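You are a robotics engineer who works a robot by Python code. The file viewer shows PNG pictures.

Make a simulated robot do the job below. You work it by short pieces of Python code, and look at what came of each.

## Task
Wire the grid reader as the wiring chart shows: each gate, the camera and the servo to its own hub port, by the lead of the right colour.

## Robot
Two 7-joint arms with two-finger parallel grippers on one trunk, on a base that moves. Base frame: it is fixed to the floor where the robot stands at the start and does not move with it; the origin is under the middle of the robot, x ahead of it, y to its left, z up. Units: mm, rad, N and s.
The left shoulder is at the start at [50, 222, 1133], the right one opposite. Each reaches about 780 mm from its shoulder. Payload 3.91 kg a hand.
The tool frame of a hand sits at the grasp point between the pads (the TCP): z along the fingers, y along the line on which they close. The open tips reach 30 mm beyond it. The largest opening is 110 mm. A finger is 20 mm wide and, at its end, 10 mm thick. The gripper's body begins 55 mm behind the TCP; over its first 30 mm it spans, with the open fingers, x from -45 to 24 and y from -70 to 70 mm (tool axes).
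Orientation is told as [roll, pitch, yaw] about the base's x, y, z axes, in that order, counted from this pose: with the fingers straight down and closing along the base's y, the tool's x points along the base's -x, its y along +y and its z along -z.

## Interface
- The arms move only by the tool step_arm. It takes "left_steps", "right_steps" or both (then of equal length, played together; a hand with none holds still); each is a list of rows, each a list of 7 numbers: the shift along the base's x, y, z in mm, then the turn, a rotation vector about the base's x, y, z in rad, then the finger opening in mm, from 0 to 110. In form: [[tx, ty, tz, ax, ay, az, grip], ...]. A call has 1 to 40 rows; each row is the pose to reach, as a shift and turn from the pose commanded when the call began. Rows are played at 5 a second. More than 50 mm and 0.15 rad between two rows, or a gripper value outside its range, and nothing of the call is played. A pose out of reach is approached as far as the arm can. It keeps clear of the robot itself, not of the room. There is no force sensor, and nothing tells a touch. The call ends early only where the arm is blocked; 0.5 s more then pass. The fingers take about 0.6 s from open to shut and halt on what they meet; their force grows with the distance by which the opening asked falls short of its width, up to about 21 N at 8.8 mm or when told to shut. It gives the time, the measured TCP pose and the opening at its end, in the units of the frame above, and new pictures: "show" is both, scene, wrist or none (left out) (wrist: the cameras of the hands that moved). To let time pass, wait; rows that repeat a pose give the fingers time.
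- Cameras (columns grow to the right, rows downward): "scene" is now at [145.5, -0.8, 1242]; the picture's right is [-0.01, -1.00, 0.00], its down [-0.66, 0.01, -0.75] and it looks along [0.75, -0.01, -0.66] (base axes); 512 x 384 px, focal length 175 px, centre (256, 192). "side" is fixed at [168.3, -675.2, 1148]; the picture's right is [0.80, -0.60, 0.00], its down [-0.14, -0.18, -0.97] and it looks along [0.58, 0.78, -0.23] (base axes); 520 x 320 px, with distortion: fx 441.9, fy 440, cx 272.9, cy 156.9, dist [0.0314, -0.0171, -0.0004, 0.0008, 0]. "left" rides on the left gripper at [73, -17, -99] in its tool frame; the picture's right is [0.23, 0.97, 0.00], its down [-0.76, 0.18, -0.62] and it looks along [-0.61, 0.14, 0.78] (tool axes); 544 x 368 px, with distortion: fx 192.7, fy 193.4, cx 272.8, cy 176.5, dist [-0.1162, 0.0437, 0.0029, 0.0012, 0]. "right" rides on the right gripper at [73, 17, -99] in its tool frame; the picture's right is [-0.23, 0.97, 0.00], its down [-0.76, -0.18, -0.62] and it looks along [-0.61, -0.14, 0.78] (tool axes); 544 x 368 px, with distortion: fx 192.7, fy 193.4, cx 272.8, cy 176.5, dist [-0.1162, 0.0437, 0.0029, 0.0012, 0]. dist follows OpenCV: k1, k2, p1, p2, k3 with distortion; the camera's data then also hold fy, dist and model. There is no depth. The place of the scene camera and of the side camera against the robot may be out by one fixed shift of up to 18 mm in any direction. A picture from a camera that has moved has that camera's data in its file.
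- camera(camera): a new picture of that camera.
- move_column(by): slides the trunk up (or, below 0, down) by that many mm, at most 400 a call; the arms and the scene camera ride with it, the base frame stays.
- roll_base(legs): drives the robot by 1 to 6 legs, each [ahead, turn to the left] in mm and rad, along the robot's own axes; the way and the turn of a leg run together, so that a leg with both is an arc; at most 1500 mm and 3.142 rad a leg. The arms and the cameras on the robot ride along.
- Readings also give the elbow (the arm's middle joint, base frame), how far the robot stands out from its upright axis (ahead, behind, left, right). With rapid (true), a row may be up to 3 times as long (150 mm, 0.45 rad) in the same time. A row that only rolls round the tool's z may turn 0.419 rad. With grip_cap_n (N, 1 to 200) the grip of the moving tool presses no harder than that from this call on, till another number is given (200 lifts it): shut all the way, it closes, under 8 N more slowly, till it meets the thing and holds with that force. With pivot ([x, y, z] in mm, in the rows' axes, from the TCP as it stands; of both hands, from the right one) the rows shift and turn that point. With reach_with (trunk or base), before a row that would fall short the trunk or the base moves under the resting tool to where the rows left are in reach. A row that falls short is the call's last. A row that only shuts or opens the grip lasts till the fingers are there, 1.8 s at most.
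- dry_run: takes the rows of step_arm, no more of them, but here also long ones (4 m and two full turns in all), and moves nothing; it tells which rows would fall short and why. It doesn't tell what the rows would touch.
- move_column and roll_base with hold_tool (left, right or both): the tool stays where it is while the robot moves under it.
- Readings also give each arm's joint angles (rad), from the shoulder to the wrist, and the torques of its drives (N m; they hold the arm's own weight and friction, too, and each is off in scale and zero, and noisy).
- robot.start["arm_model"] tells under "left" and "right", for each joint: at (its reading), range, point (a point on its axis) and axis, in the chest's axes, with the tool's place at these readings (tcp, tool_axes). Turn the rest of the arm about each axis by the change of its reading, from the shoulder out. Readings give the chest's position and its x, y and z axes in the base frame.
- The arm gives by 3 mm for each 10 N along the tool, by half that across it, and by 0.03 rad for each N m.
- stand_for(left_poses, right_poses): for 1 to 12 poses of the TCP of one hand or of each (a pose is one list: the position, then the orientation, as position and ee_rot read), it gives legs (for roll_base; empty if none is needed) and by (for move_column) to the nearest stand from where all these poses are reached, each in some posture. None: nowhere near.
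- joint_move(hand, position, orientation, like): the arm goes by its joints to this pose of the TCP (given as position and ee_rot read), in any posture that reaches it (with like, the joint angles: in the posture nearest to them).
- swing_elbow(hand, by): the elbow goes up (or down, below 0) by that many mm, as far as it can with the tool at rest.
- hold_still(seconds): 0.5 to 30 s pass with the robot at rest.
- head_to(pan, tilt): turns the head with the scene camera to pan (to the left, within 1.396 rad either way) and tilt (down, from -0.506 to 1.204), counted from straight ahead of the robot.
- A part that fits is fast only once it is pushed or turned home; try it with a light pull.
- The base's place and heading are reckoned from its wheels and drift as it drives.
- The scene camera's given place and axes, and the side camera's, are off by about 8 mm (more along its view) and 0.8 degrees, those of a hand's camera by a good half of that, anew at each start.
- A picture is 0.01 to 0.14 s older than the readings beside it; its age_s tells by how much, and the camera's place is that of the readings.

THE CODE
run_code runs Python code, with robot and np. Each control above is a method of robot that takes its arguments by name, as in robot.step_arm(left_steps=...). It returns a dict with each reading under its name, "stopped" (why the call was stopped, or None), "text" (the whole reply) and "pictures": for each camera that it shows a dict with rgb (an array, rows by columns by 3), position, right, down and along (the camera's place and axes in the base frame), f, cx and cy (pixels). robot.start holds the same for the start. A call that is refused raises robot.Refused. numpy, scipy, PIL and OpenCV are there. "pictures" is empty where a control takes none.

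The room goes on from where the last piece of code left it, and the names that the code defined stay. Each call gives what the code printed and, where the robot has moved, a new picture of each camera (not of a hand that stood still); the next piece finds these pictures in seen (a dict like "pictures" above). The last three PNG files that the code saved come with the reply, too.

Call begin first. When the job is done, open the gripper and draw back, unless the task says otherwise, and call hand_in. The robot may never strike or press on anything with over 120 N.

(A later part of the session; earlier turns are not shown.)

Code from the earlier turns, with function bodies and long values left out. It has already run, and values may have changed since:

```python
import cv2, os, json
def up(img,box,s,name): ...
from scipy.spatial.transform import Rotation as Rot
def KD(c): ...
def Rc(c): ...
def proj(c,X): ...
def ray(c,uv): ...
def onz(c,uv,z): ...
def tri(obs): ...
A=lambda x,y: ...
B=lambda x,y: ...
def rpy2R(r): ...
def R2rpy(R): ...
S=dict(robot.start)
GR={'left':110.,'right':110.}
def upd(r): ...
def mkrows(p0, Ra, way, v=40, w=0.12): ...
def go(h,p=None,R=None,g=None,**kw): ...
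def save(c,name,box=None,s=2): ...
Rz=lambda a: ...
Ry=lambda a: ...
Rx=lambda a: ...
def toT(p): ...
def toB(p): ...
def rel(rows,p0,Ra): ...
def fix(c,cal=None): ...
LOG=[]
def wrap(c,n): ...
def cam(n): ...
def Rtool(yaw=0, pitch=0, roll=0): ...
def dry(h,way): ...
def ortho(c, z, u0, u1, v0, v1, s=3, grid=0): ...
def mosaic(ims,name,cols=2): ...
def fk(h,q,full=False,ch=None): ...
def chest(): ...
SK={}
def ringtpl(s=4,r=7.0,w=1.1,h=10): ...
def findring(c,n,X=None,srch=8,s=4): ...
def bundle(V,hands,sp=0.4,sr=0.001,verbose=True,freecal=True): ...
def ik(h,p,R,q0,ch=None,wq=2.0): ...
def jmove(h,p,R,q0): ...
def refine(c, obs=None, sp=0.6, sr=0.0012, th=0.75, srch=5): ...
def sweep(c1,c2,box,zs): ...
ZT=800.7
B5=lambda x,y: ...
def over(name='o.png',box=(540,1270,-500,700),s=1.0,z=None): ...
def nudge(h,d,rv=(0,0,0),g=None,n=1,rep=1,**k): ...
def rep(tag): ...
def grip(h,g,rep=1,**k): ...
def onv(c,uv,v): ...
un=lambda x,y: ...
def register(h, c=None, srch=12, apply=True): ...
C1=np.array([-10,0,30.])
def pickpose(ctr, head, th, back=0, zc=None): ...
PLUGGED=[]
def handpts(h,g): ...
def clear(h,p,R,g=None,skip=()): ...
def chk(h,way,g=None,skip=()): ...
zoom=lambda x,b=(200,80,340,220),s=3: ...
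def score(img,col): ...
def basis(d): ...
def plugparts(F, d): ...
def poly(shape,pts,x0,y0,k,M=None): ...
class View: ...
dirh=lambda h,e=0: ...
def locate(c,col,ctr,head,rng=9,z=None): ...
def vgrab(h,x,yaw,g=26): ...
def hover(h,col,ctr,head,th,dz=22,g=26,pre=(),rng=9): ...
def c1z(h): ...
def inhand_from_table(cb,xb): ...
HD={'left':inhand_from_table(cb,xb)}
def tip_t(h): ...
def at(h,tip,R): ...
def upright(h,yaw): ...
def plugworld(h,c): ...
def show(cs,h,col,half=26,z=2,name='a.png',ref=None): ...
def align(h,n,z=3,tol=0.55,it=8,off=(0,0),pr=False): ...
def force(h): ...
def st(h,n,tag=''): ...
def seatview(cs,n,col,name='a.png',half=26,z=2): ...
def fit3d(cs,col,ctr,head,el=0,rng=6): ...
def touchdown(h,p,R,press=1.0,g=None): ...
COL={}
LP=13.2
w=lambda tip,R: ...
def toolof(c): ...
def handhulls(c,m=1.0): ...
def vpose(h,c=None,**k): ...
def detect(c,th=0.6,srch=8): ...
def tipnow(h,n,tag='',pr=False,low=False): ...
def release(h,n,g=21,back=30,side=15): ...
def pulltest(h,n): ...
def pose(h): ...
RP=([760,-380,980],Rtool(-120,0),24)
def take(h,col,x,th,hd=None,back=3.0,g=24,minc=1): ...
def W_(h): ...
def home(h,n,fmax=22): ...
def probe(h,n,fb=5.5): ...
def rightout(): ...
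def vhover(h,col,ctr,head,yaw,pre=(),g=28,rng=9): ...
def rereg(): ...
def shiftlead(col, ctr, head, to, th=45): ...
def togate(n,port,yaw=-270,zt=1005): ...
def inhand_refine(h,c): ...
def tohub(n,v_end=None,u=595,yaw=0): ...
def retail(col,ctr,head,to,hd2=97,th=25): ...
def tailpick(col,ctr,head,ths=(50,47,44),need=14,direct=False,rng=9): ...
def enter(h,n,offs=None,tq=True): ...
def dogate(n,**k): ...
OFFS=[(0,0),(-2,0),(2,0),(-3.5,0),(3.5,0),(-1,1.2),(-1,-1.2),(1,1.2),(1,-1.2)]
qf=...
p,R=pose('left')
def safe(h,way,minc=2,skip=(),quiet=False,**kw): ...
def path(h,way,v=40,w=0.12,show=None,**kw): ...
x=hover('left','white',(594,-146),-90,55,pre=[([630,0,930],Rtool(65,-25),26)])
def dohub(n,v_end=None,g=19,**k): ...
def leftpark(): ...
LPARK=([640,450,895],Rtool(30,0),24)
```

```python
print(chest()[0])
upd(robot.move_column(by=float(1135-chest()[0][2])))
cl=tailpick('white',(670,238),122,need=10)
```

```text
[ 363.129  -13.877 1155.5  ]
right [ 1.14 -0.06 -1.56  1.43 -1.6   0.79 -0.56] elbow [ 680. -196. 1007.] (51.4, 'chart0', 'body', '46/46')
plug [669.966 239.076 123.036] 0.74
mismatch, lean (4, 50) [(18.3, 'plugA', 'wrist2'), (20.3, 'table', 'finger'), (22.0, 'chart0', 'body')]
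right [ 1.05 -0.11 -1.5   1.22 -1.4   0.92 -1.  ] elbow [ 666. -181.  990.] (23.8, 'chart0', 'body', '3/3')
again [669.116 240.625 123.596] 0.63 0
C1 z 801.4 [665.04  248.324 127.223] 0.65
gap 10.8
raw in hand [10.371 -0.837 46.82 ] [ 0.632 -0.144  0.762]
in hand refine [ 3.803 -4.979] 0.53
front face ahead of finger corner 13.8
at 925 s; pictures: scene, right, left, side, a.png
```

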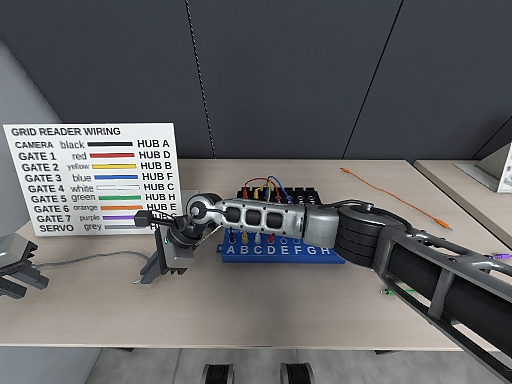

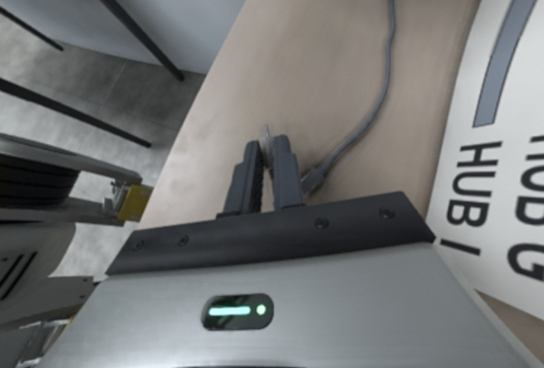

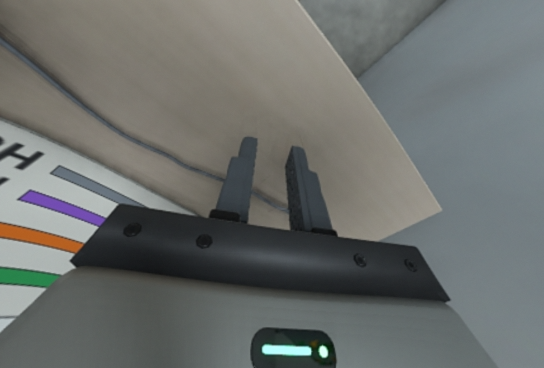

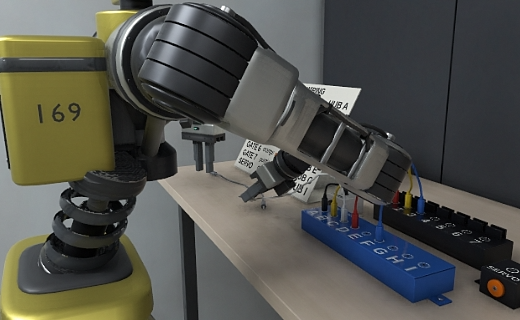

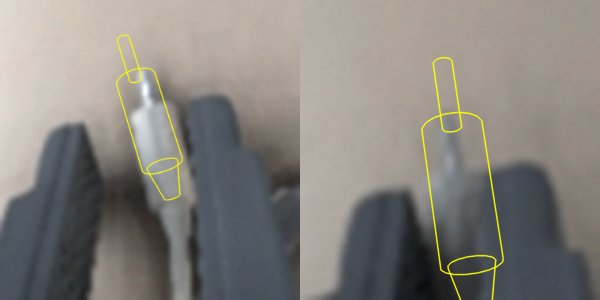

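```python
_score=score
def score(img,col):
    if col!='white': return _score(img,col)
    f=img.astype(np.float32)+6; r,g,b=f[...,0],f[...,1],f[...,2]; s=r+g+b
    return np.log(s)*0.25+((b+g)/2-r)/s*12
cb=fix(LOG[cl['id']-2]); pv,Rv=toolof(cb); z1=(pv+Rv@C1)[2]; print(z1,cb['gap'])
xb,q,imb=locate(cb,'white',(670,239),123,4.5); print(xb,q)
HD['right']=inhand_from_table(cb,xb); inhand_refine('right',cl); h='right'
F,d=plugworld(h,cl); v=View(cl,F-2*d,'white',half=22,k=4)
mosaic([imb,v.draw(F,d,380/v.sh[0]),np.clip(cv2.resize(v.rgb,(380,380))*1.5,0,255).astype(np.uint8)],'a.png',3); print('front face ahead of finger corner',round((HD[h][0]-[10,0,30])@HD[h][1],1))
```

```text
801.3621416187735 25.3
[666.025 247.319 121.248] 0.75
raw in hand [ 9.586  0.889 45.871] [ 0.638 -0.041  0.769]
in hand refine [-7.6   -0.241] 0.84
front face ahead of finger corner 9.5
at 925 s; pictures: a.png
```

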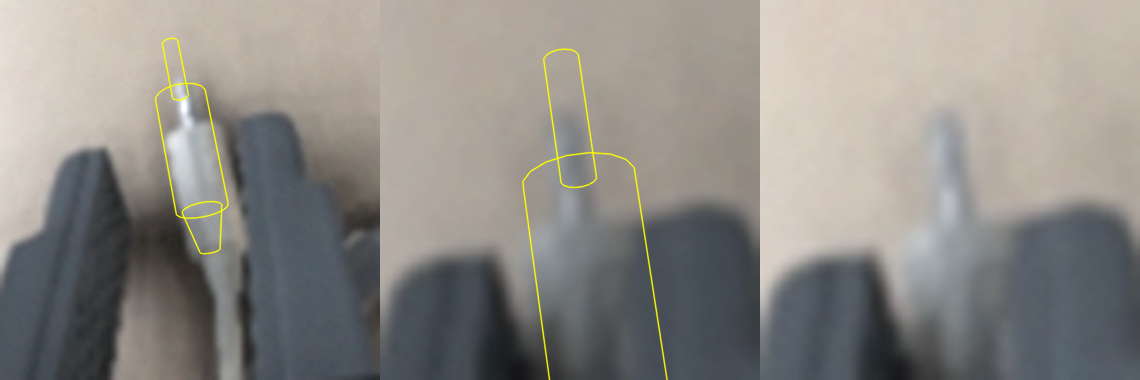

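```python
F0,d=HD['right']; HD['right']=(F0-6.9*d,d); print(HD['right'])
togate('4','C',zt=1015)
c=refine(cam('right')); print(c['n'],list(c.get('obs',[]))); print(show([c],'right','white',half=26,z=1.4),SK['4'])
```

```text
(array([ 3.34 ,  0.028, 38.969]), array([0.639, 0.   , 0.77 ]))
right [ 1.9   0.17 -1.56  1.56 -1.3   1.63  1.4 ] elbow [ 692. -265. 1227.] (36.4, 'chart0', 'body', '1/29')
right [ 1.38  0.58 -1.54  1.21 -1.07  1.07  2.01] elbow [ 670. -380. 1083.] (16.8, 'flags', 'tip', '28/28')
4 ['E', '4', '5', '6']
(array([910.096, -81.213, 854.088]), array([ 0.004,  0.002, -1.   ])) [910.743 -81.787 839.6  ]
at 936 s; pictures: scene, right, side, a.png
```

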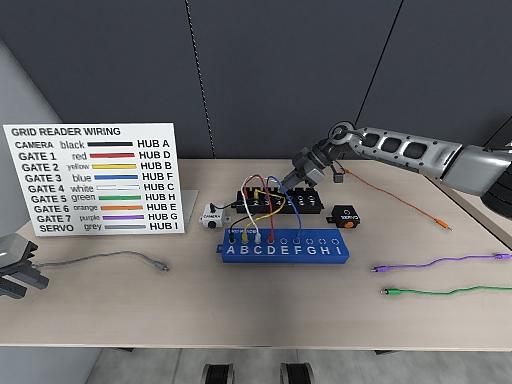

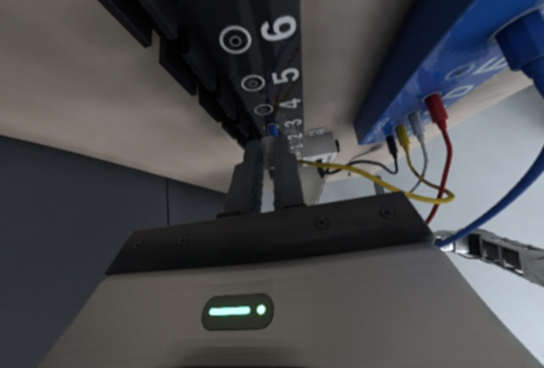

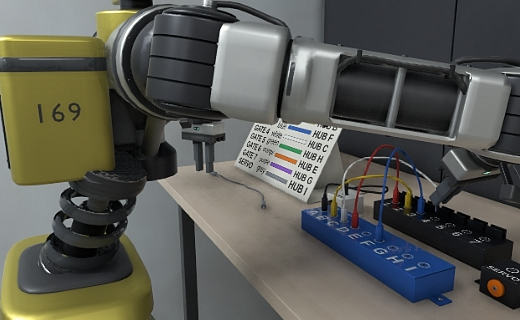

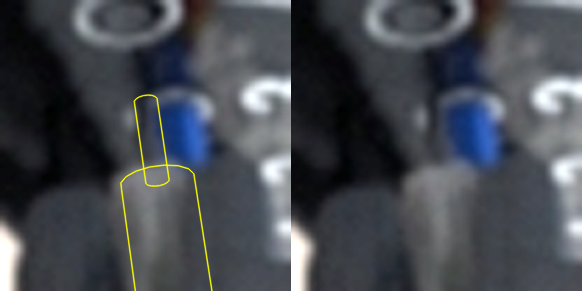

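```python
dogate('4',offs=[(-1,0),(-2.8,0),(1,0),(-4.3,0),(2.8,0),(-1,1.2),(-1,-1.2)])
```

```text
try (-1, 0) [0.3 0.9 3.7] n 4
probe [([-0.2, 0.8, -0.7], 1.6), ([-0.1, 1.9, -2.9], 1.6), ([-0.4, 1.4, -3.2], 2.5)]
push [(-4.6, 5), (-7.5, 5), (-7.9, 8), (-8.8, 11), (-12.4, 10), (-12.7, 10), (-13.6, 14), (-13.5, 19), (-13.2, 22)] xy [-0.3  1.2] [-4.3 -1.5 22.4]
pull [(-13.3, 13), (-13.4, 7), (-13.3, 3), (-13.3, -2), (-13.2, -3)]
reseat [ -0.2   1.6 -13.5] [-0.8  1.6  7.8]
ok True
right [ 1.73  0.8  -1.6   1.48 -1.3   1.71  1.32] elbow [ 632. -435. 1168.] (17.4, 'flags', 'tip', '1/16')
right [ 1.67  1.32 -1.56  1.89 -1.52  1.66 -0.47] elbow [ 507. -520. 1139.] (123.7, 'servo', 'tip', '11/17')
at 959 s; pictures: scene, right, side, b.png, c.png
```

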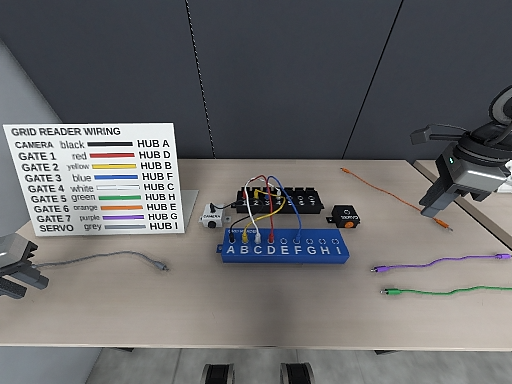

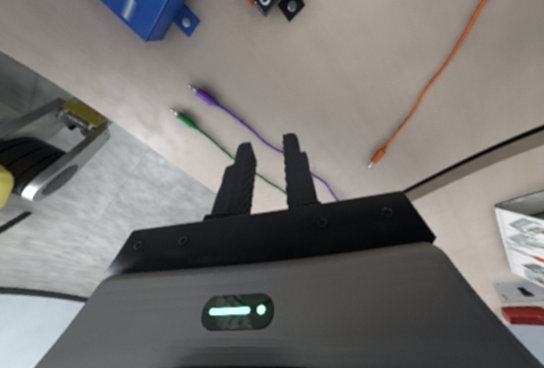

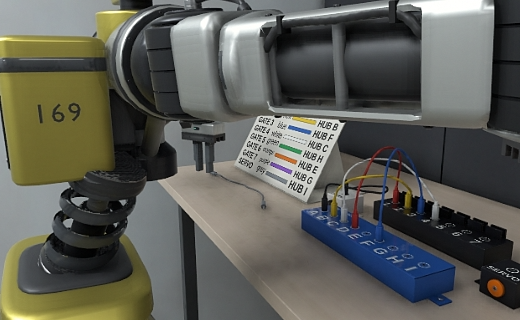

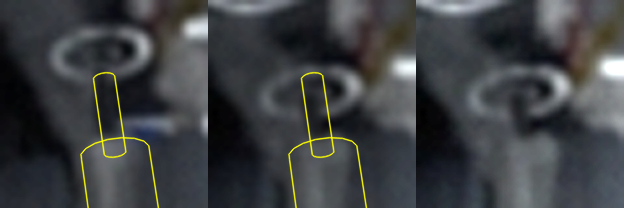

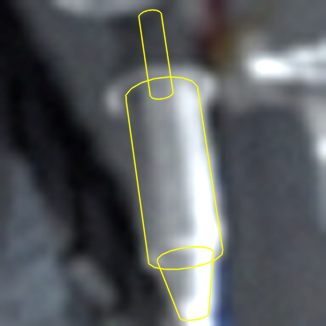

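```python
def fetch(col,ctr,head,via,to,th=42):
    p,R=pickpose(ctr,head,th)
    safe('right',[(p+[10,-10,70],R,30),(p+[0,0,22],R,30)],v=30)
    c=refine(cam('right')); x,q,im=locate(c,col,ctr,head); print('plug',x,q)
    if q<0.6: mosaic([im],'a.png',1); raise RuntimeError('not found')
    p,R=pickpose(x[:2],x[2],th,zc=ZT+0.3); safe('right',[(p+[0,0,8],R,26),(p,R,26)],v=6,quiet=True); grip('right',0); print('gap',S['right_finger_gap'])
    if S['right_finger_gap']<8: raise RuntimeError('missed')
    p2,R2=pickpose(to,90,th,zc=ZT+1.2)
    way=[(p+[0,3,10],R)]+[pickpose(v_,90,th,zc=ZT+8) for v_ in via]+[(p2+[0,-10,6],R2),(p2,R2)]
    safe('right',way,v=22); grip('right',26); nudge('right',[0,0,40],n=3)
    safe('right',[([625,-130,900],Rtool(-90,-45),24),([700,-350,960],Rtool(-110,-15),24),RP],v=35)
fetch('green',(640,-315),90,[(622,-200),(612,-80),(596,20)],(594,70))
c=over('a.png',(540,800,-450,200),1.1)
```

```text
right [ 1.33  1.69 -1.84  2.03 -0.94  0.98 -1.63] elbow [ 399. -533. 1129.] (45.3, 'table', 'finger', '14/14')
plug [ 641.485 -314.953   91.736] 0.91
gap 11.3
right [ 1.05  0.46 -1.76  2.23 -2.43  0.84  0.35] elbow [ 651. -350.  991.] (21.4, 'hub', 'body', '13/29')
right [ 1.62  1.32 -1.51  1.88 -1.52  1.67 -0.48] elbow [ 507. -518. 1141.] (60.6, 'hub', 'tip', '18/35')
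at 973 s; pictures: scene, side, a.png
```

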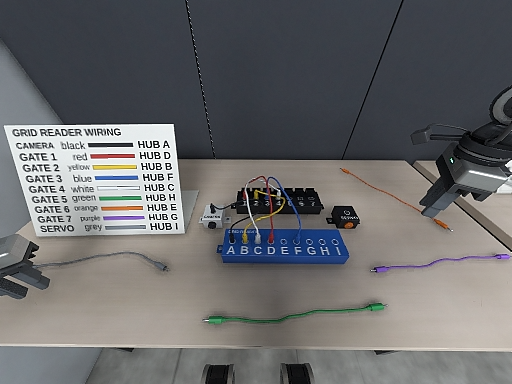

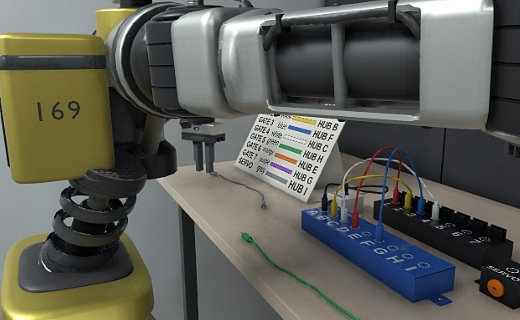

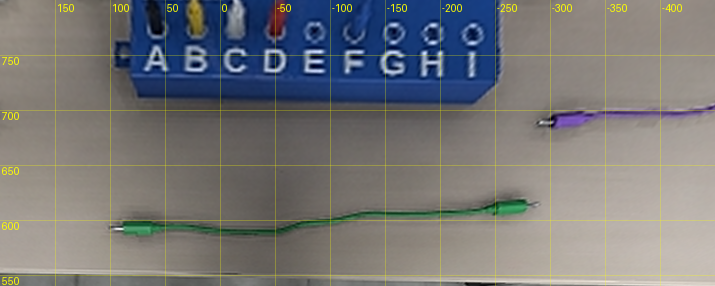

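```python
def tohub(n,v_end=None,u=595,yaw=0):
    w=W_('left'); Ru=upright('left',yaw); s=SK[n]
    if v_end is not None:
        F=plugworld('left',cam('left'))[0]; R=Rtool(80,-45); safe('left',[w([u,max(v_end+10,F[1]-90),822],R),w([u,v_end,822],R)],v=25)
    F=plugworld('left',cam('left'))[0]; a=-dirh(yaw)
    safe('left',[w([F[0]+25,0.6*F[1]+0.4*s[1],850],Rtool(65+yaw*.25,-12)),w([690,0.2*F[1]+0.8*s[1],868],Rtool(30+yaw*.6,24)),w(s+28*a+[0,0,26],Ru),w(s+[0,0,14],Ru)],v=18,w=0.1)
def leftpark():
    p,R=pose('left')
    safe('left',[([662,p[1],912],Rtool(10,10),24),([650,max(p[1],250),905],Rtool(15,0),24),LPARK],v=35)
LIN=[([640,250,905],Rtool(40,-5),26),([630,30,920],Rtool(65,-25),26)]
x=hover('left','green',(612,-265),-85,55,pre=LIN); print(toT(S['left_elbow']))
if x is not None:
    cl=take('left','green',x,55)
    dohub('H',yaw=50,g=21)
```

```text
[(18.2, 'table', 'finger', '52/52'), (32.1, 'hub', 'body', '52/52'), (57.9, 'plugD', 'body', '39/52')] every row is in reach
[1.044, 0.002, -1.761, 1.819, -2.642, 0.681, 0.648]
plug [ 613.022 -261.714  -85.129] 0.92 rings 1
[666.129 190.209 981.8  ]
left [ 1.02  0.02 -1.77  1.8  -2.67  0.66  0.64] elbow [667. 194. 972.] (30.0, 'table', 'finger', '2/2')
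again [ 613.272 -262.827  -85.191] 0.93 0
C1 z 799.9 [ 611.926 -263.031  -84.81 ] 0.93
gap 11.0
raw in hand [ 4.281 -0.361 38.951] [ 0.573 -0.005  0.819]
in hand refine [-1.385 -0.358] 0.96
front face ahead of finger corner 3.3
Traceback (most recent call last):
  File "code110", line 15, in <module>
    dohub('H',yaw=50,g=21)
    ~~~~~^^^^^^^^^^^^^^^^^
  File "code104", line 3, in dohub
    tohub(n,v_end,**k)
    ~~~~~^^^^^^^^^^^^^
  File "code110", line 7, in tohub
    safe('left',[w([F[0]+25,0.6*F[1]+0.4*s[1],850],Rtool(65+yaw*.25,-12)),w([690,0.2*F[1]+0.8*s[1],868],Rtool(30+yaw*.6,24)),w(s+28*a+[0,0,26],Ru),w(s+[0,0,14],Ru)],v=18,w=0.1)
    ~~~~^^^^^^^^^^^^^^^^^^^^^^^^^^^^^^^^^^^^^^^^^^^^^^^^^^^^^^^^^^^^^^^^^^^^^^^^^^^^^^^^^^^^^^^^^^^^^^^^^^^^^^^^^^^^^^^^^^^^^^^^^^^^^^^^^^^^^^^^^^^^^^^^^^^^^^^^^^^^^^^^^^^^^^^^
  File "code103", line 8, in safe
    raise RuntimeError(f'not moved: {k} {t[:330]}')
RuntimeError: not moved: [(29.4, 'hub', 'body', '1/22'), (41.1, 'table', 'finger', '1/22'), (48.4, 'plugF', 'tip', '22/22')] left hand would fall short: row 2, 3, 4 (row 2: joint 2 at its end (1 is at the shoulder); short by 29.0 mm and 0.419 rad; no clear posture reaches the last pose from here; it does with the tool turned by [-0.332, -0.279, -0.297] rad about the base axes; with reach_with the robot looks for a place from which the rows are in reac
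at 983 s; pictures: scene, left, side, a.png
```

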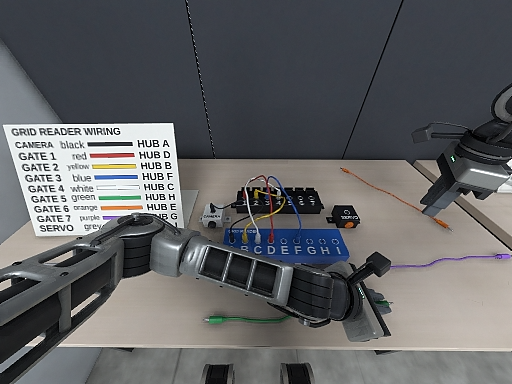

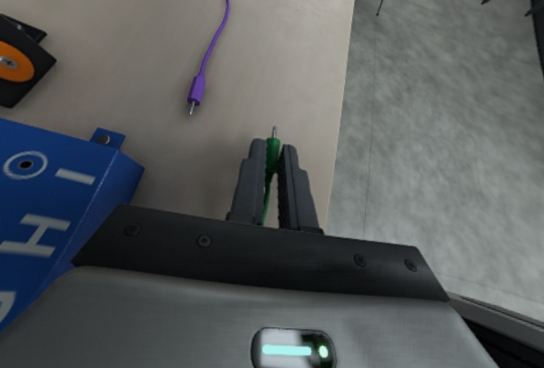

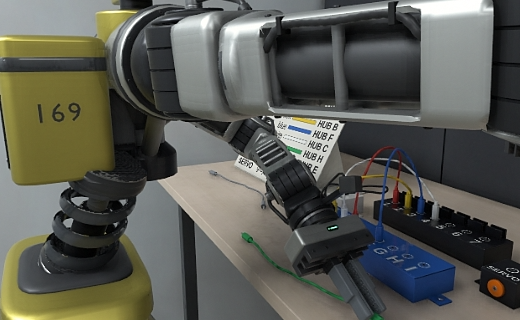

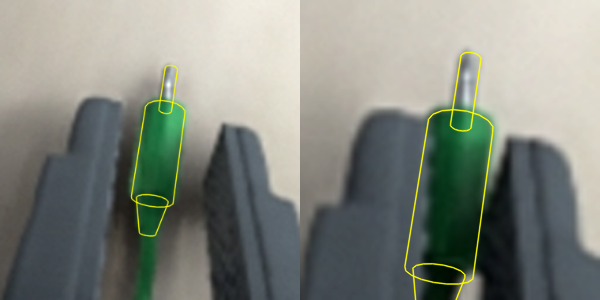

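```python
for yaw in(25,15,5,-5):
    try: tohub('H',yaw=yaw); print('yaw',yaw); break
    except RuntimeError as e: print(yaw,str(e)[90:230])
else: raise SystemExit
def finhub(n,g=19):
    ok=enter('left',n,offs=OFFS)
    if ok: ok=home('left',n)
    print('ok',ok)
    if ok: release('left',n,g=g); leftpark(); over('a.png',(540,900,-330,380),1.0)
finhub('H',21)
```

```text
25 F', 'tip', '24/24')] left hand would fall short: row 2, 3, 4 (row 2: joint 2 at its end (1 is at the shoulder); short by 24.0 mm and 0.436 r
15 F', 'tip', '26/26')] left hand would fall short: row 2, 3, 4 (row 2: joint 2 at its end (1 is at the shoulder); short by 23.0 mm and 0.436 r
5 F', 'tip', '27/27')] left hand would fall short: row 2, 3 (row 2: joint 2 at its end (1 is at the shoulder); short by 21.0 mm and 0.436 rad;
-5 F', 'finger', '28/28')] left hand would fall short: row 2, 3 (row 2: joint 2 at its end (1 is at the shoulder); short by 20.0 mm and 0.436 r
Traceback (most recent call last):
  File "code111", line 5, in <module>
    else: raise SystemExit
          ^^^^^^^^^^^^^^^^
SystemExit
at 983 s; pictures: scene, side
```

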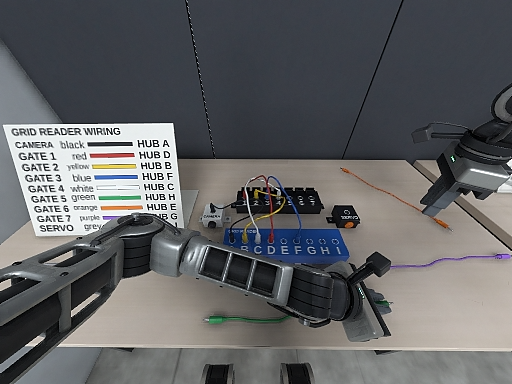

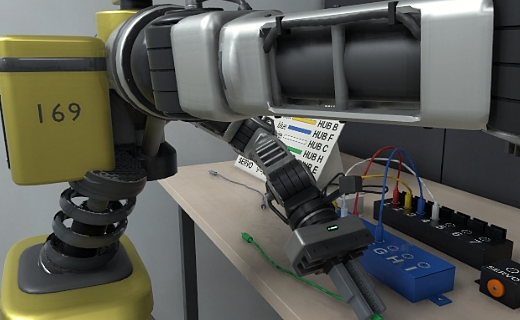

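```python
def tohub2(n,yaw=0):
    w=W_('left'); Ru=upright('left',yaw); s=SK[n]; F=plugworld('left',cam('left'))[0]
    safe('left',[w([F[0]+35,s[1]-25,848],Rtool(65,-30)),w([700,s[1]+10,868],Rtool(15+yaw,0)),w(s+[-14,2,25],Ru),w(s+[0,0,14],Ru)],v=18,w=0.1)
def finhub(n,g=19):
    ok=enter('left',n,offs=OFFS)
    if ok: ok=home('left',n)
    print('ok',ok)
    if ok: release('left',n,g=g); leftpark(); over('a.png',(540,900,-330,380),1.0)
def release(h,n,g=21,back=30,side=15):
    col=COL[h]; grip(h,g); PLUGGED.append(n); HD.pop(h)
    p,R=pose(h); z=R[:,2]; a=-z*[1,1,0]; a/=np.linalg.norm(a)
    nudge(h,-z*back+a*side,n=4); c=refine(cam(h))
    seatview([c],n,col,'c.png',half=24,z=1.4); return c
done=False
for yaw in(0,-10):
    try: tohub2('H',yaw=yaw); print('yaw',yaw); done=True; break
    except RuntimeError as e: print(yaw,str(e)[90:230])
if done: finhub('H',21)
```

```text
left [ 1.73 -0.36 -1.91  1.56 -2.    1.41 -1.12] elbow [ 682.   85. 1163.] (22.1, 'hub', 'body', '2/27')
yaw 0
try (0, 0) [0.3 0.2 3.3] n 4
probe [([-0.9, -0.0, -1.9], -0.5), ([-0.8, -0.1, -2.6], 2.8), ([-0.8, -0.1, -4.3], 2.8)]
push [(-5.7, 5), (-6.9, 8), (-8.0, 9), (-11.2, 8), (-12.1, 11), (-12.2, 18), (-12.8, 21), (-15.9, 19), (-17.1, 23)] xy [ 0.  -0.2] [ 1.   2.1 22.6]
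pull [(-17.1, 11), (-17.1, 1), (-17.2, -3)]
reseat [ -0.4  -0.2 -17.1] [ 1.8 -1.  10.6]
ok True
left [ 1.35  1.81 -1.52  2.07 -1.61  1.4  -2.35] elbow [ 364.  501. 1138.] (28.6, 'hub', 'tip', '1/48')
at 1016 s; pictures: scene, left, side, b.png, c.png, a.png
```

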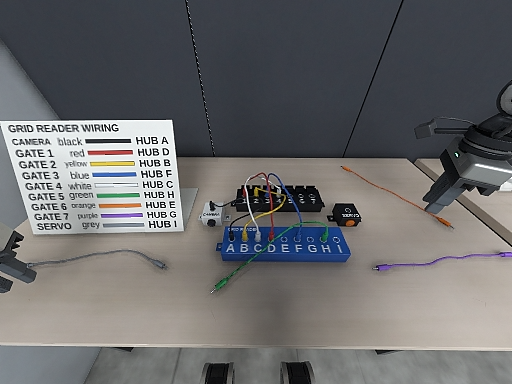

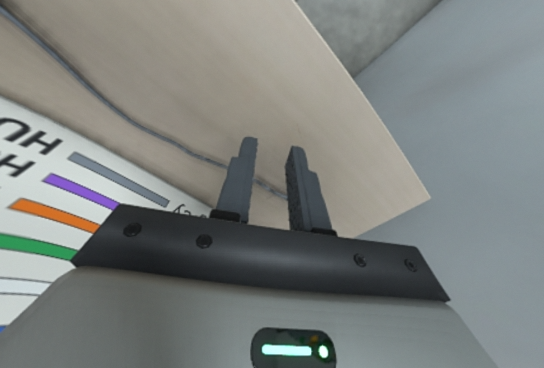

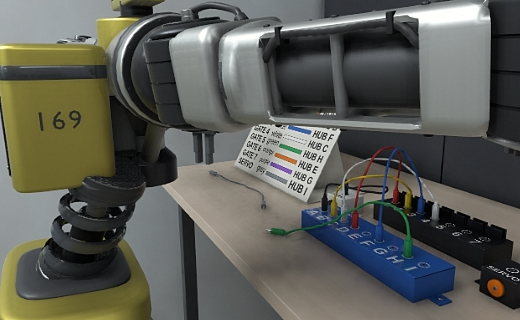

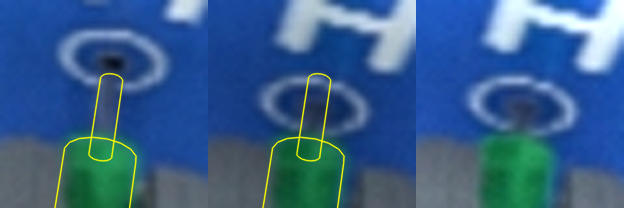

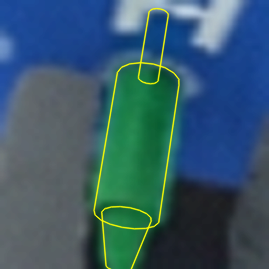

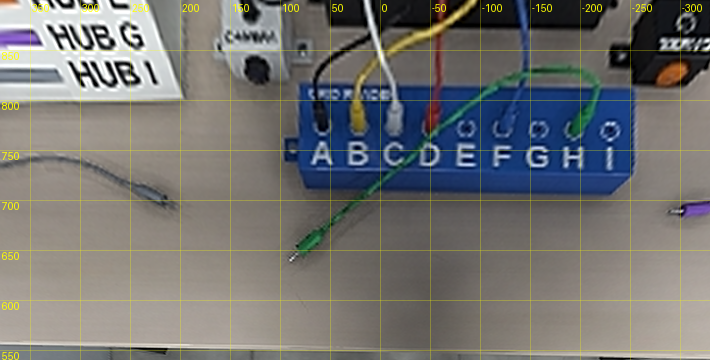

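```python
def home(h,n,fmax=17.5):
    log=[]
    for k in range(14):
        nudge(h,[0,0,-2.5],n=2); e,c=tipnow(h,n,low=True); f=force(h); log.append((round(float(e[2]),1),round(float(f[2]))))
        if (f[2]>fmax and e[2]<-11) or f[2]>22 or e[2]<-LP-2.5 or (e[2]>-3.5 and f[2]>9): break
    print('push',log,'xy',e[:2].round(1),f.round(1))
    if e[2]>-LP+2:
        nudge(h,[0,0,0.25*f[2]],n=2); return False
    return pulltest(h,n)
def retail(col,ctr,head,to,hd2=92,th=25):
    for mis in(0,10,20,30):
        p,R=pickpose(ctr,head-mis,th,back=6)
        if clear('right',p,R,30)[0][0]>12: break
    safe('right',[([650,min(-170,ctr[1]-220),990],Rtool(-95,-20),30),([625,ctr[1]-60,945],Rtool(-85,-25),30),(p+[0,0,28],R,34)],v=30)
    c=refine(cam('right')); x,q,im=locate(c,col,ctr,head); print('plug',x,q,'mis',mis)
    if q<0.6: mosaic([im],'a.png',1); raise RuntimeError('not found')
    g=24+mis*.35
    p,R=pickpose(x[:2],x[2]-mis,th,back=6,zc=ZT+0.5); safe('right',[(p+[0,0,8],R,g),(p,R,g)],v=6); grip('right',0); print('gap',S['right_finger_gap'])
    if S['right_finger_gap']<8: raise RuntimeError('missed')
    p2,R2=pickpose(to,hd2,th,back=6,zc=ZT+0.3)
    safe('right',[(p+[0,0,6],R),(p2+[0,0,6],R2),(p2,R2)],v=12); grip('right',14); grip('right',20); grip('right',60); nudge('right',[8,0,30],n=3)
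    c=refine(cam('right')); x,q,im=locate(c,col,(to[0]+14,to[1]+5),hd2+15,rng=18); print('now',x,q); mosaic([cv2.resize(im,(260,260))],'b.png',1); return x
x=retail('green',(657,70),132,(592,30))
cl=tailpick('green',x[:2],x[2],direct=True,need=10)
```

```text
right [ 1.4   0.3  -1.74  1.98 -1.77  1.01 -0.07] elbow [ 700. -303. 1074.] (17.4, 'plugB', 'body', '36/36')
plug [657.89   70.171 131.317] 0.97 mis 30
right [ 1.35  0.29 -1.78  1.95 -1.85  0.96 -0.08] elbow [ 695. -304. 1059.] (6.1, 'plugB', 'body', '2/3')
gap 11.2
right [ 1.3   0.4  -1.85  2.28 -2.18  1.05  0.39] elbow [ 683. -332. 1046.] (6.1, 'plugB', 'body', '1/8')
now [612.321  41.117  98.985] 0.95
right [ 1.19  0.65 -1.78  2.32 -2.27  0.65  0.23] elbow [ 642. -399. 1031.] (36.3, 'hub', 'body', '5/5')
plug [622.425  40.855  99.719] 0.93
mismatch, lean (10, 50) [(15.0, 'hub', 'body'), (20.3, 'table', 'finger'), (53.4, 'plugD', 'body')]
right [ 1.13  0.68 -1.8   2.25 -2.29  0.55  0.17] elbow [ 632. -406. 1019.] (15.1, 'hub', 'body', '3/3')
again [621.668  41.223  99.851] 0.97 0
C1 z 800.6 [622.705  42.37   99.38 ] 0.94
gap 11.0
raw in hand [ 4.827 -1.526 38.202] [ 0.628 -0.167  0.76 ]
in hand refine [-0.277  0.541] 0.99
front face ahead of finger corner 3.4
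at 1037 s; pictures: scene, right, side, b.png, a.png
```

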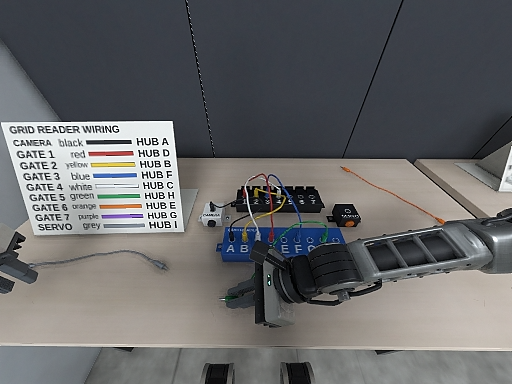

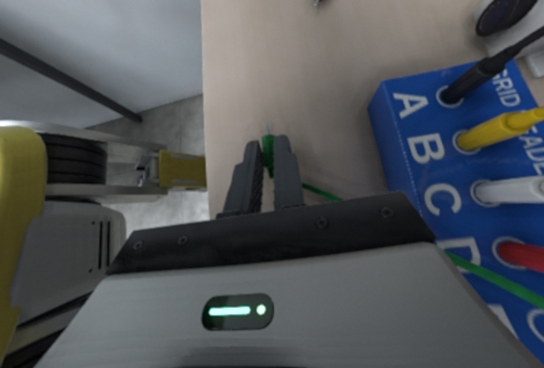

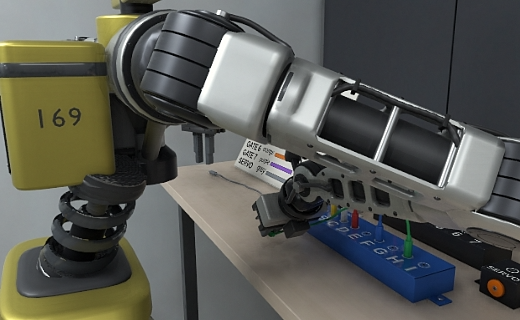

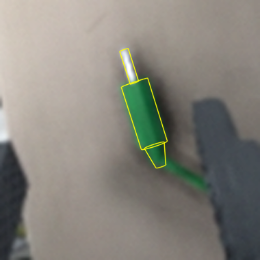

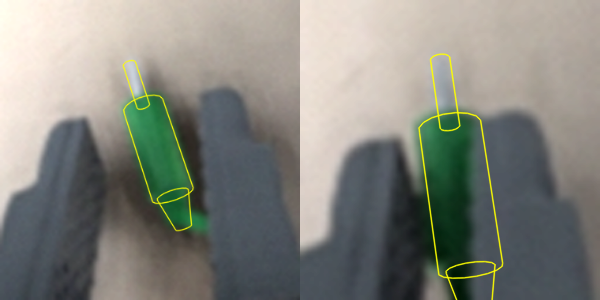

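```python
togate('5','H',zt=1010)
c=refine(cam('right')); print(c['n'],list(c.get('obs',[]))); print(show([c],'right','green',half=26,z=1.1),SK['5'])
GOFF=[(-1,0),(-2.8,0),(1,0),(-4.3,0),(2.8,0),(-1,1.2),(-1,-1.2)]
if '5' in c.get('obs',{}): dogate('5',offs=GOFF)
```

```text
right [ 1.88  0.5  -1.53  1.79 -1.32  1.68  1.32] elbow [ 671. -360. 1205.] (26.9, 'hub', 'body', '1/28')
right [ 1.38  0.65 -1.53  1.22 -1.05  1.12  1.96] elbow [ 656. -401. 1082.] (17.5, 'flags', 'tip', '27/27')
3 ['5', '6', '7']
(array([ 908.176, -117.019,  854.282]), array([-0.,  0., -1.])) [ 910.183 -117.503  839.6  ]
try (-1, 0) [-0.6  0.1  4.2] n 3
probe [([-0.6, 0.3, -1.4], 1.1), ([-0.7, 0.1, -2.2], 2.6), ([-0.6, 0.4, -3.2], 4.2)]
push [(-6.1, 4), (-6.6, 6), (-7.8, 9), (-8.6, 11), (-11.1, 10), (-12.8, 12), (-12.8, 16), (-12.9, 20)] xy [-0.4  0.6] [-4.5 -4.3 20.2]
pull [(-13.0, 11), (-13.1, 5), (-13.0, 0), (-12.9, -2), (-13.0, -4)]
reseat [ -0.4   0.8 -12.9] [-1.8 -1.9  5.8]
ok True
right [ 1.7   0.86 -1.55  1.46 -1.34  1.76  1.24] elbow [ 621. -447. 1158.] (19.1, 'flags', 'tip', '1/16')
right [ 1.63  1.31 -1.5   1.88 -1.52  1.69 -0.48] elbow [ 507. -516. 1135.] (124.3, 'servo', 'tip', '11/17')
at 1069 s; pictures: scene, right, side, a.png, b.png, c.png
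```

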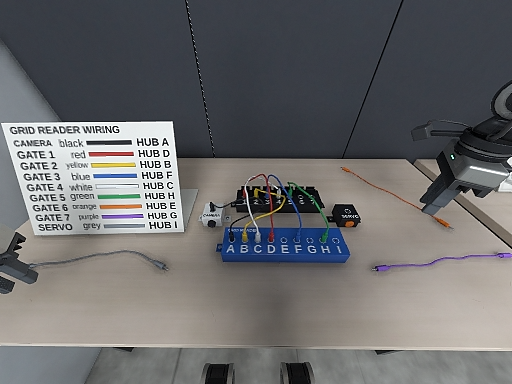

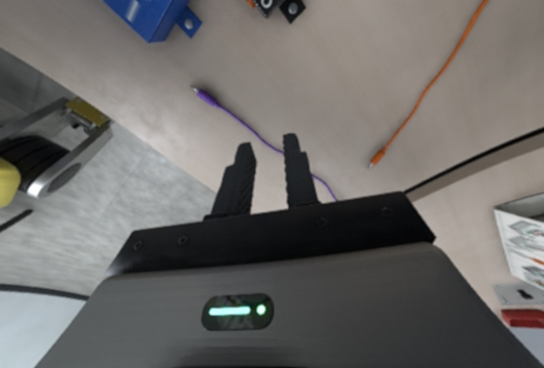

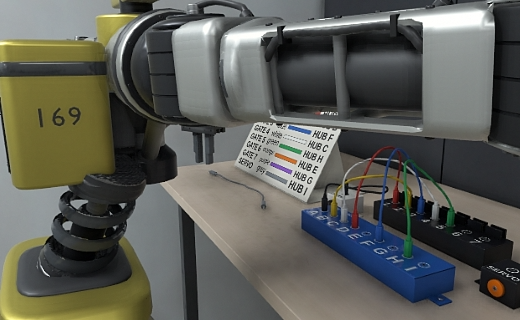

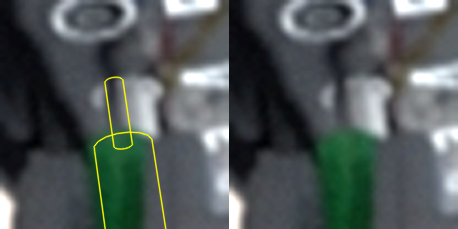

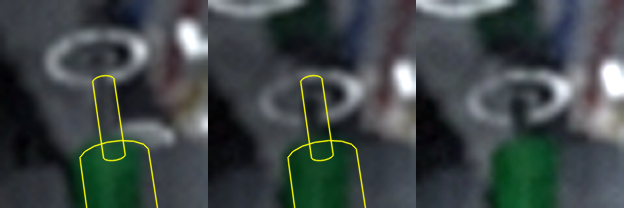

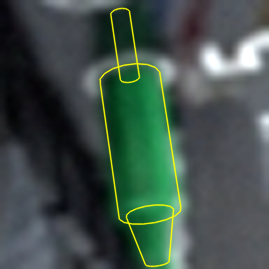

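```python
x=vhover('right','orange',(828,-578),205,-155,pre=[([800,-500,950],Rtool(-150,0),28)],rng=14)
ok=vgrab('right',x,x[2]-360)
way=[([825,-570,900],Rtool(-150,0)),([830,-480,1020],Rtool(-115,-25)),([830,-400,1165],Rtool(-90,-52))]
safe('right',way,v=22); upd(robot.hold_still(seconds=1.5))
```

```text
right [ 1.38  1.12 -1.56  0.9  -1.54  1.41 -0.66] elbow [ 558. -493. 1106.] (67.3, 'table', 'finger', '19/19')
plug [ 829.283 -575.652  204.591] 0.93
gap 11.7
right [ 1.72  1.05 -1.19  0.92 -0.84  1.97 -1.3 ] elbow [ 574. -487. 1164.] (46.1, 'table', 'finger', '1/28')
at 1080 s; pictures: scene, right, side, a.png
```

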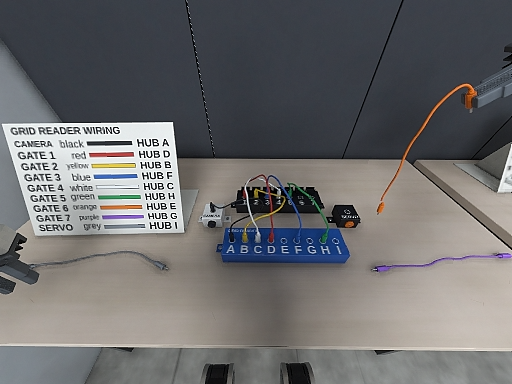

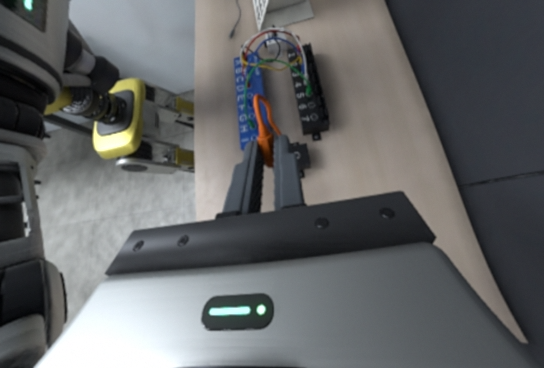

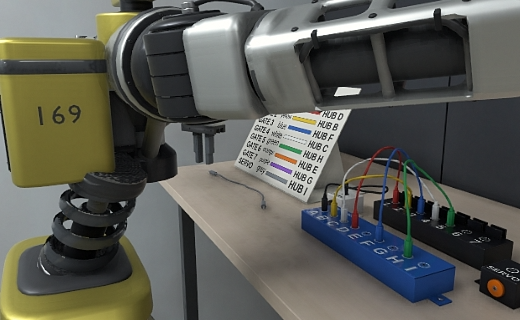

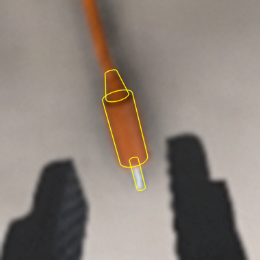

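```python
upd(robot.roll_base(legs=[[-205,0]])); print(pose('right')[0],chest()[0])
safe('right',[([602,-200,1165],Rtool(-90,-52)),([598,125,1165],Rtool(-90,-52))],v=18); upd(robot.hold_still(seconds=4))
safe('right',[([598,120,1090],Rtool(-90,-52)),([598,20,980],Rtool(-90,-40)),([598,-120,870],Rtool(-90,-12)),([598,-170,842],Rtool(-90,0)),([598,-180,833],Rtool(-90,0))],v=16)
grip('right',26); safe('right',[([598,-185,900],Rtool(-90,0)),([560,-380,980],Rtool(-120,0),24)],v=35)
upd(robot.roll_base(legs=[[205,0]])); print(chest()[0])
def rereg():
    safe('right',[([840,-270,1010],Rtool(-160,-25))],v=35,quiet=True); register('right'); safe('right',[RP],v=35,quiet=True)
rereg(); c=over('a.png',(540,820,-400,350),1.1)
```

```text
[ 622.114 -402.546 1164.   ] [ 155.099  -14.25  1130.4  ]
right [ 1.79  0.21 -1.36  1.41 -1.09  0.99 -0.36] elbow [ 491. -278. 1198.] (293.5, 'plugH', 'tip', '13/36')
right [ 1.59  0.66 -1.96  1.72 -1.61  1.19 -0.51] elbow [ 454. -407. 1131.] (32.3, 'table', 'finger', '32/32')
right [ 1.92  1.28 -1.86  1.85 -1.47  1.59 -0.49] elbow [ 306. -518. 1162.] (46.3, 'table', 'finger', '1/20')
[ 360.91   -13.946 1134.1  ]
register ['6', '7'] shift [-0.6  0.4  0. ] ang -0.0042 res 0.21
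at 1113 s; pictures: scene, right, side, a.png
```

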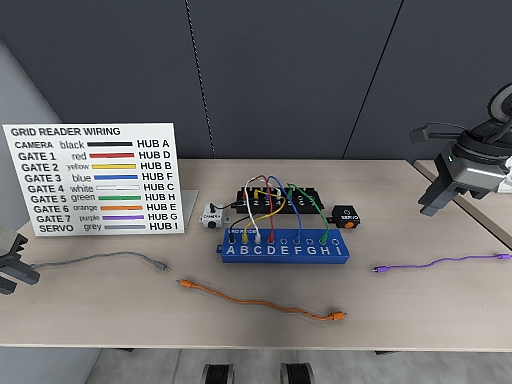

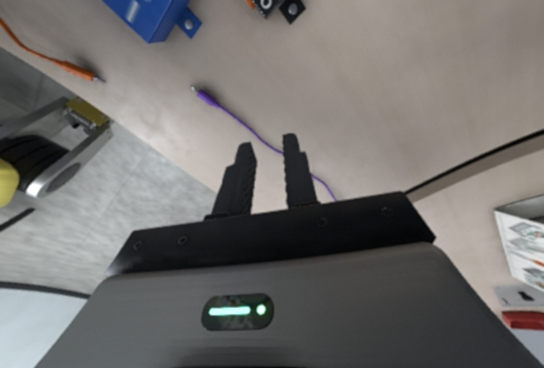

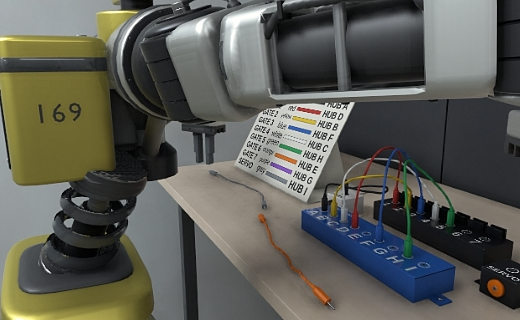

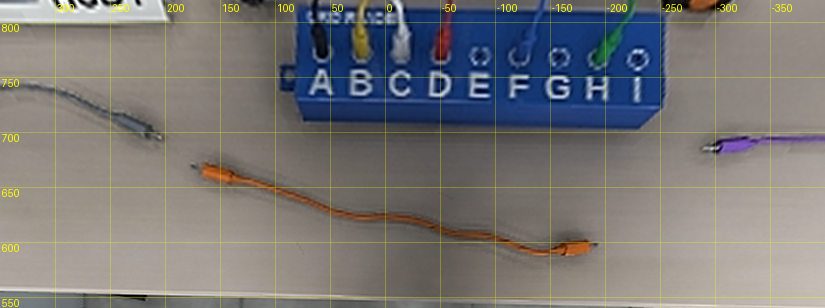

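```python
shiftlead('orange',(664,152),73,(590,165),th=40)
x=hover('left','orange',(595,-172),-84,55,pre=[([630,0,910],Rtool(80,-35),26)],rng=14); print(toT(S['left_elbow']))
if x is not None: cl=take('left','orange',x,55)
```

```text
left [ 1.3   1.22 -1.78  2.08 -1.18  0.91 -1.31] elbow [ 530.  481. 1098.] (44.0, 'table', 'finger', '23/23')
plug [662.034 150.117  74.707] 0.95
gap 11.2
left [ 1.14  1.51 -1.88  2.38 -1.52  0.58 -1.  ] elbow [ 442.  508. 1115.] (24.5, 'table', 'finger', '8/8')
[(18.2, 'table', 'finger', '28/28'), (50.6, 'hub', 'body', '28/28'), (63.0, 'plugB', 'body', '15/28')] every row is in reach
[0.848, 0.332, -1.649, 2.14, -2.704, 0.778, 0.473]
plug [ 599.435 -162.502  -70.11 ] 0.93 rings 2
[623.612 287.651 940.4  ]
Traceback (most recent call last):
  File "code117", line 4, in <module>
    if x is not None: cl=take('left','orange',x,55)
                         ~~~~^^^^^^^^^^^^^^^^^^^^^^
  File "code73", line 5, in take
    safe(h,[(p+[0,0,22],R,g),(p+[0,0,14],R,g)],v=12,minc=minc)
    ~~~~^^^^^^^^^^^^^^^^^^^^^^^^^^^^^^^^^^^^^^^^^^^^^^^^^^^^^^
  File "code103", line 8, in safe
    raise RuntimeError(f'not moved: {k} {t[:330]}')
RuntimeError: not moved: [(30.0, 'table', 'finger', '4/4'), (58.3, 'hub', 'body', '1/4'), (91.1, 'plugF', 'body', '1/4')] left hand would fall short: row 1, 2 (row 1: joint 5 at its end (1 is at the shoulder); short by 4.0 mm and 0.087 rad; another posture of the arm reaches the last pose; with reach_with the robot looks for a place from which the rows are in reach)
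at 1126 s; pictures: scene, left, side, a.png
```

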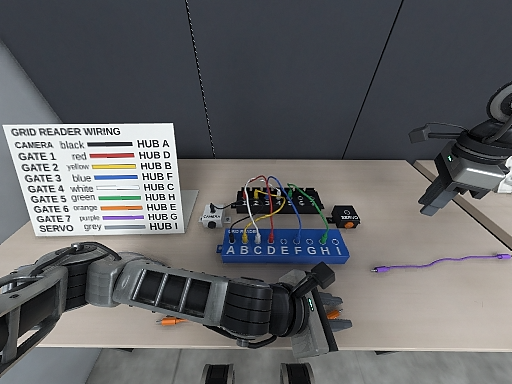

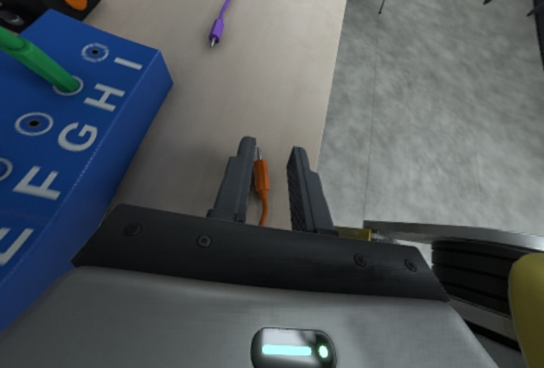

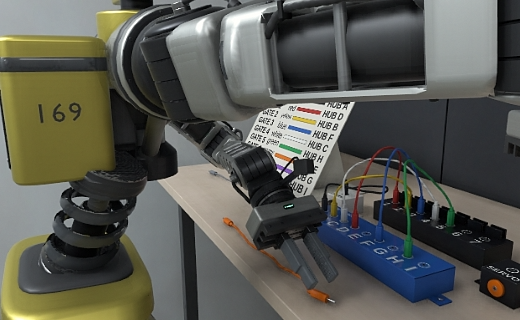

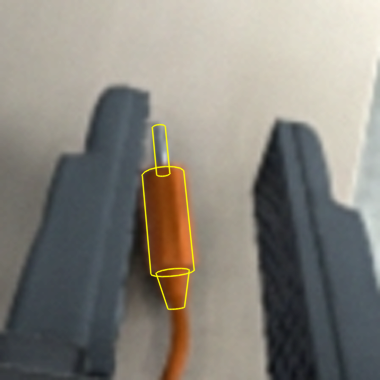

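```python
cl=take('left','orange',x,55,hd=-86,g=29)
tohub('E')
c=refine(cam('left')); print(c['n'],list(c.get('obs',[])),c.get('d'))
if 'E' in c.get('obs',{}): finhub('E',19)
```

```text
left [ 0.86  0.38 -1.67  2.12 -2.67  0.7   0.42] elbow [623. 303. 947.] (30.0, 'table', 'finger', '2/2')
again [ 598.691 -162.015  -70.307] 0.94 1
C1 z 799.9 [ 596.616 -163.005  -70.113] 0.93
gap 11.2
raw in hand [ 3.94  -3.47  38.588] [ 0.548 -0.268  0.792]
in hand refine [0.756 0.317] 0.98
front face ahead of finger corner 5.0
left [ 1.83 -0.11 -2.02  1.92 -2.04  1.34 -0.97] elbow [ 695.  163. 1202.] (16.5, 'plugF', 'tip', '27/27')
3 ['E', 'G', 'I'] [ 0.427  1.016  2.461 -0.     0.002 -0.001]
try (0, 0) [-0.2  0.3  4.2] n 3
probe [([-0.6, -0.6, -1.3], 3.2), ([-2.6, -0.0, -0.7], 3.5), ([-0.4, -0.6, -3.7], 3.8)]
push [(-5.8, 5), (-6.9, 10), (-7.9, 13), (-11.5, 10), (-11.6, 15), (-11.7, 19)] xy [-0.5 -0.4] [-4.2  0.9 19.3]
pull [(-11.8, 9), (-11.4, 0), (-11.7, -5)]
reseat [ -0.4  -0.3 -11.6] [-4.6  1.7 11. ]
ok True
left [ 1.96  1.85 -2.06  2.06 -1.72  1.52 -2.38] elbow [ 355.  499. 1102.] (28.3, 'plugF', 'tip', '1/42')
at 1157 s; pictures: scene, left, side, b.png, c.png, a.png
```

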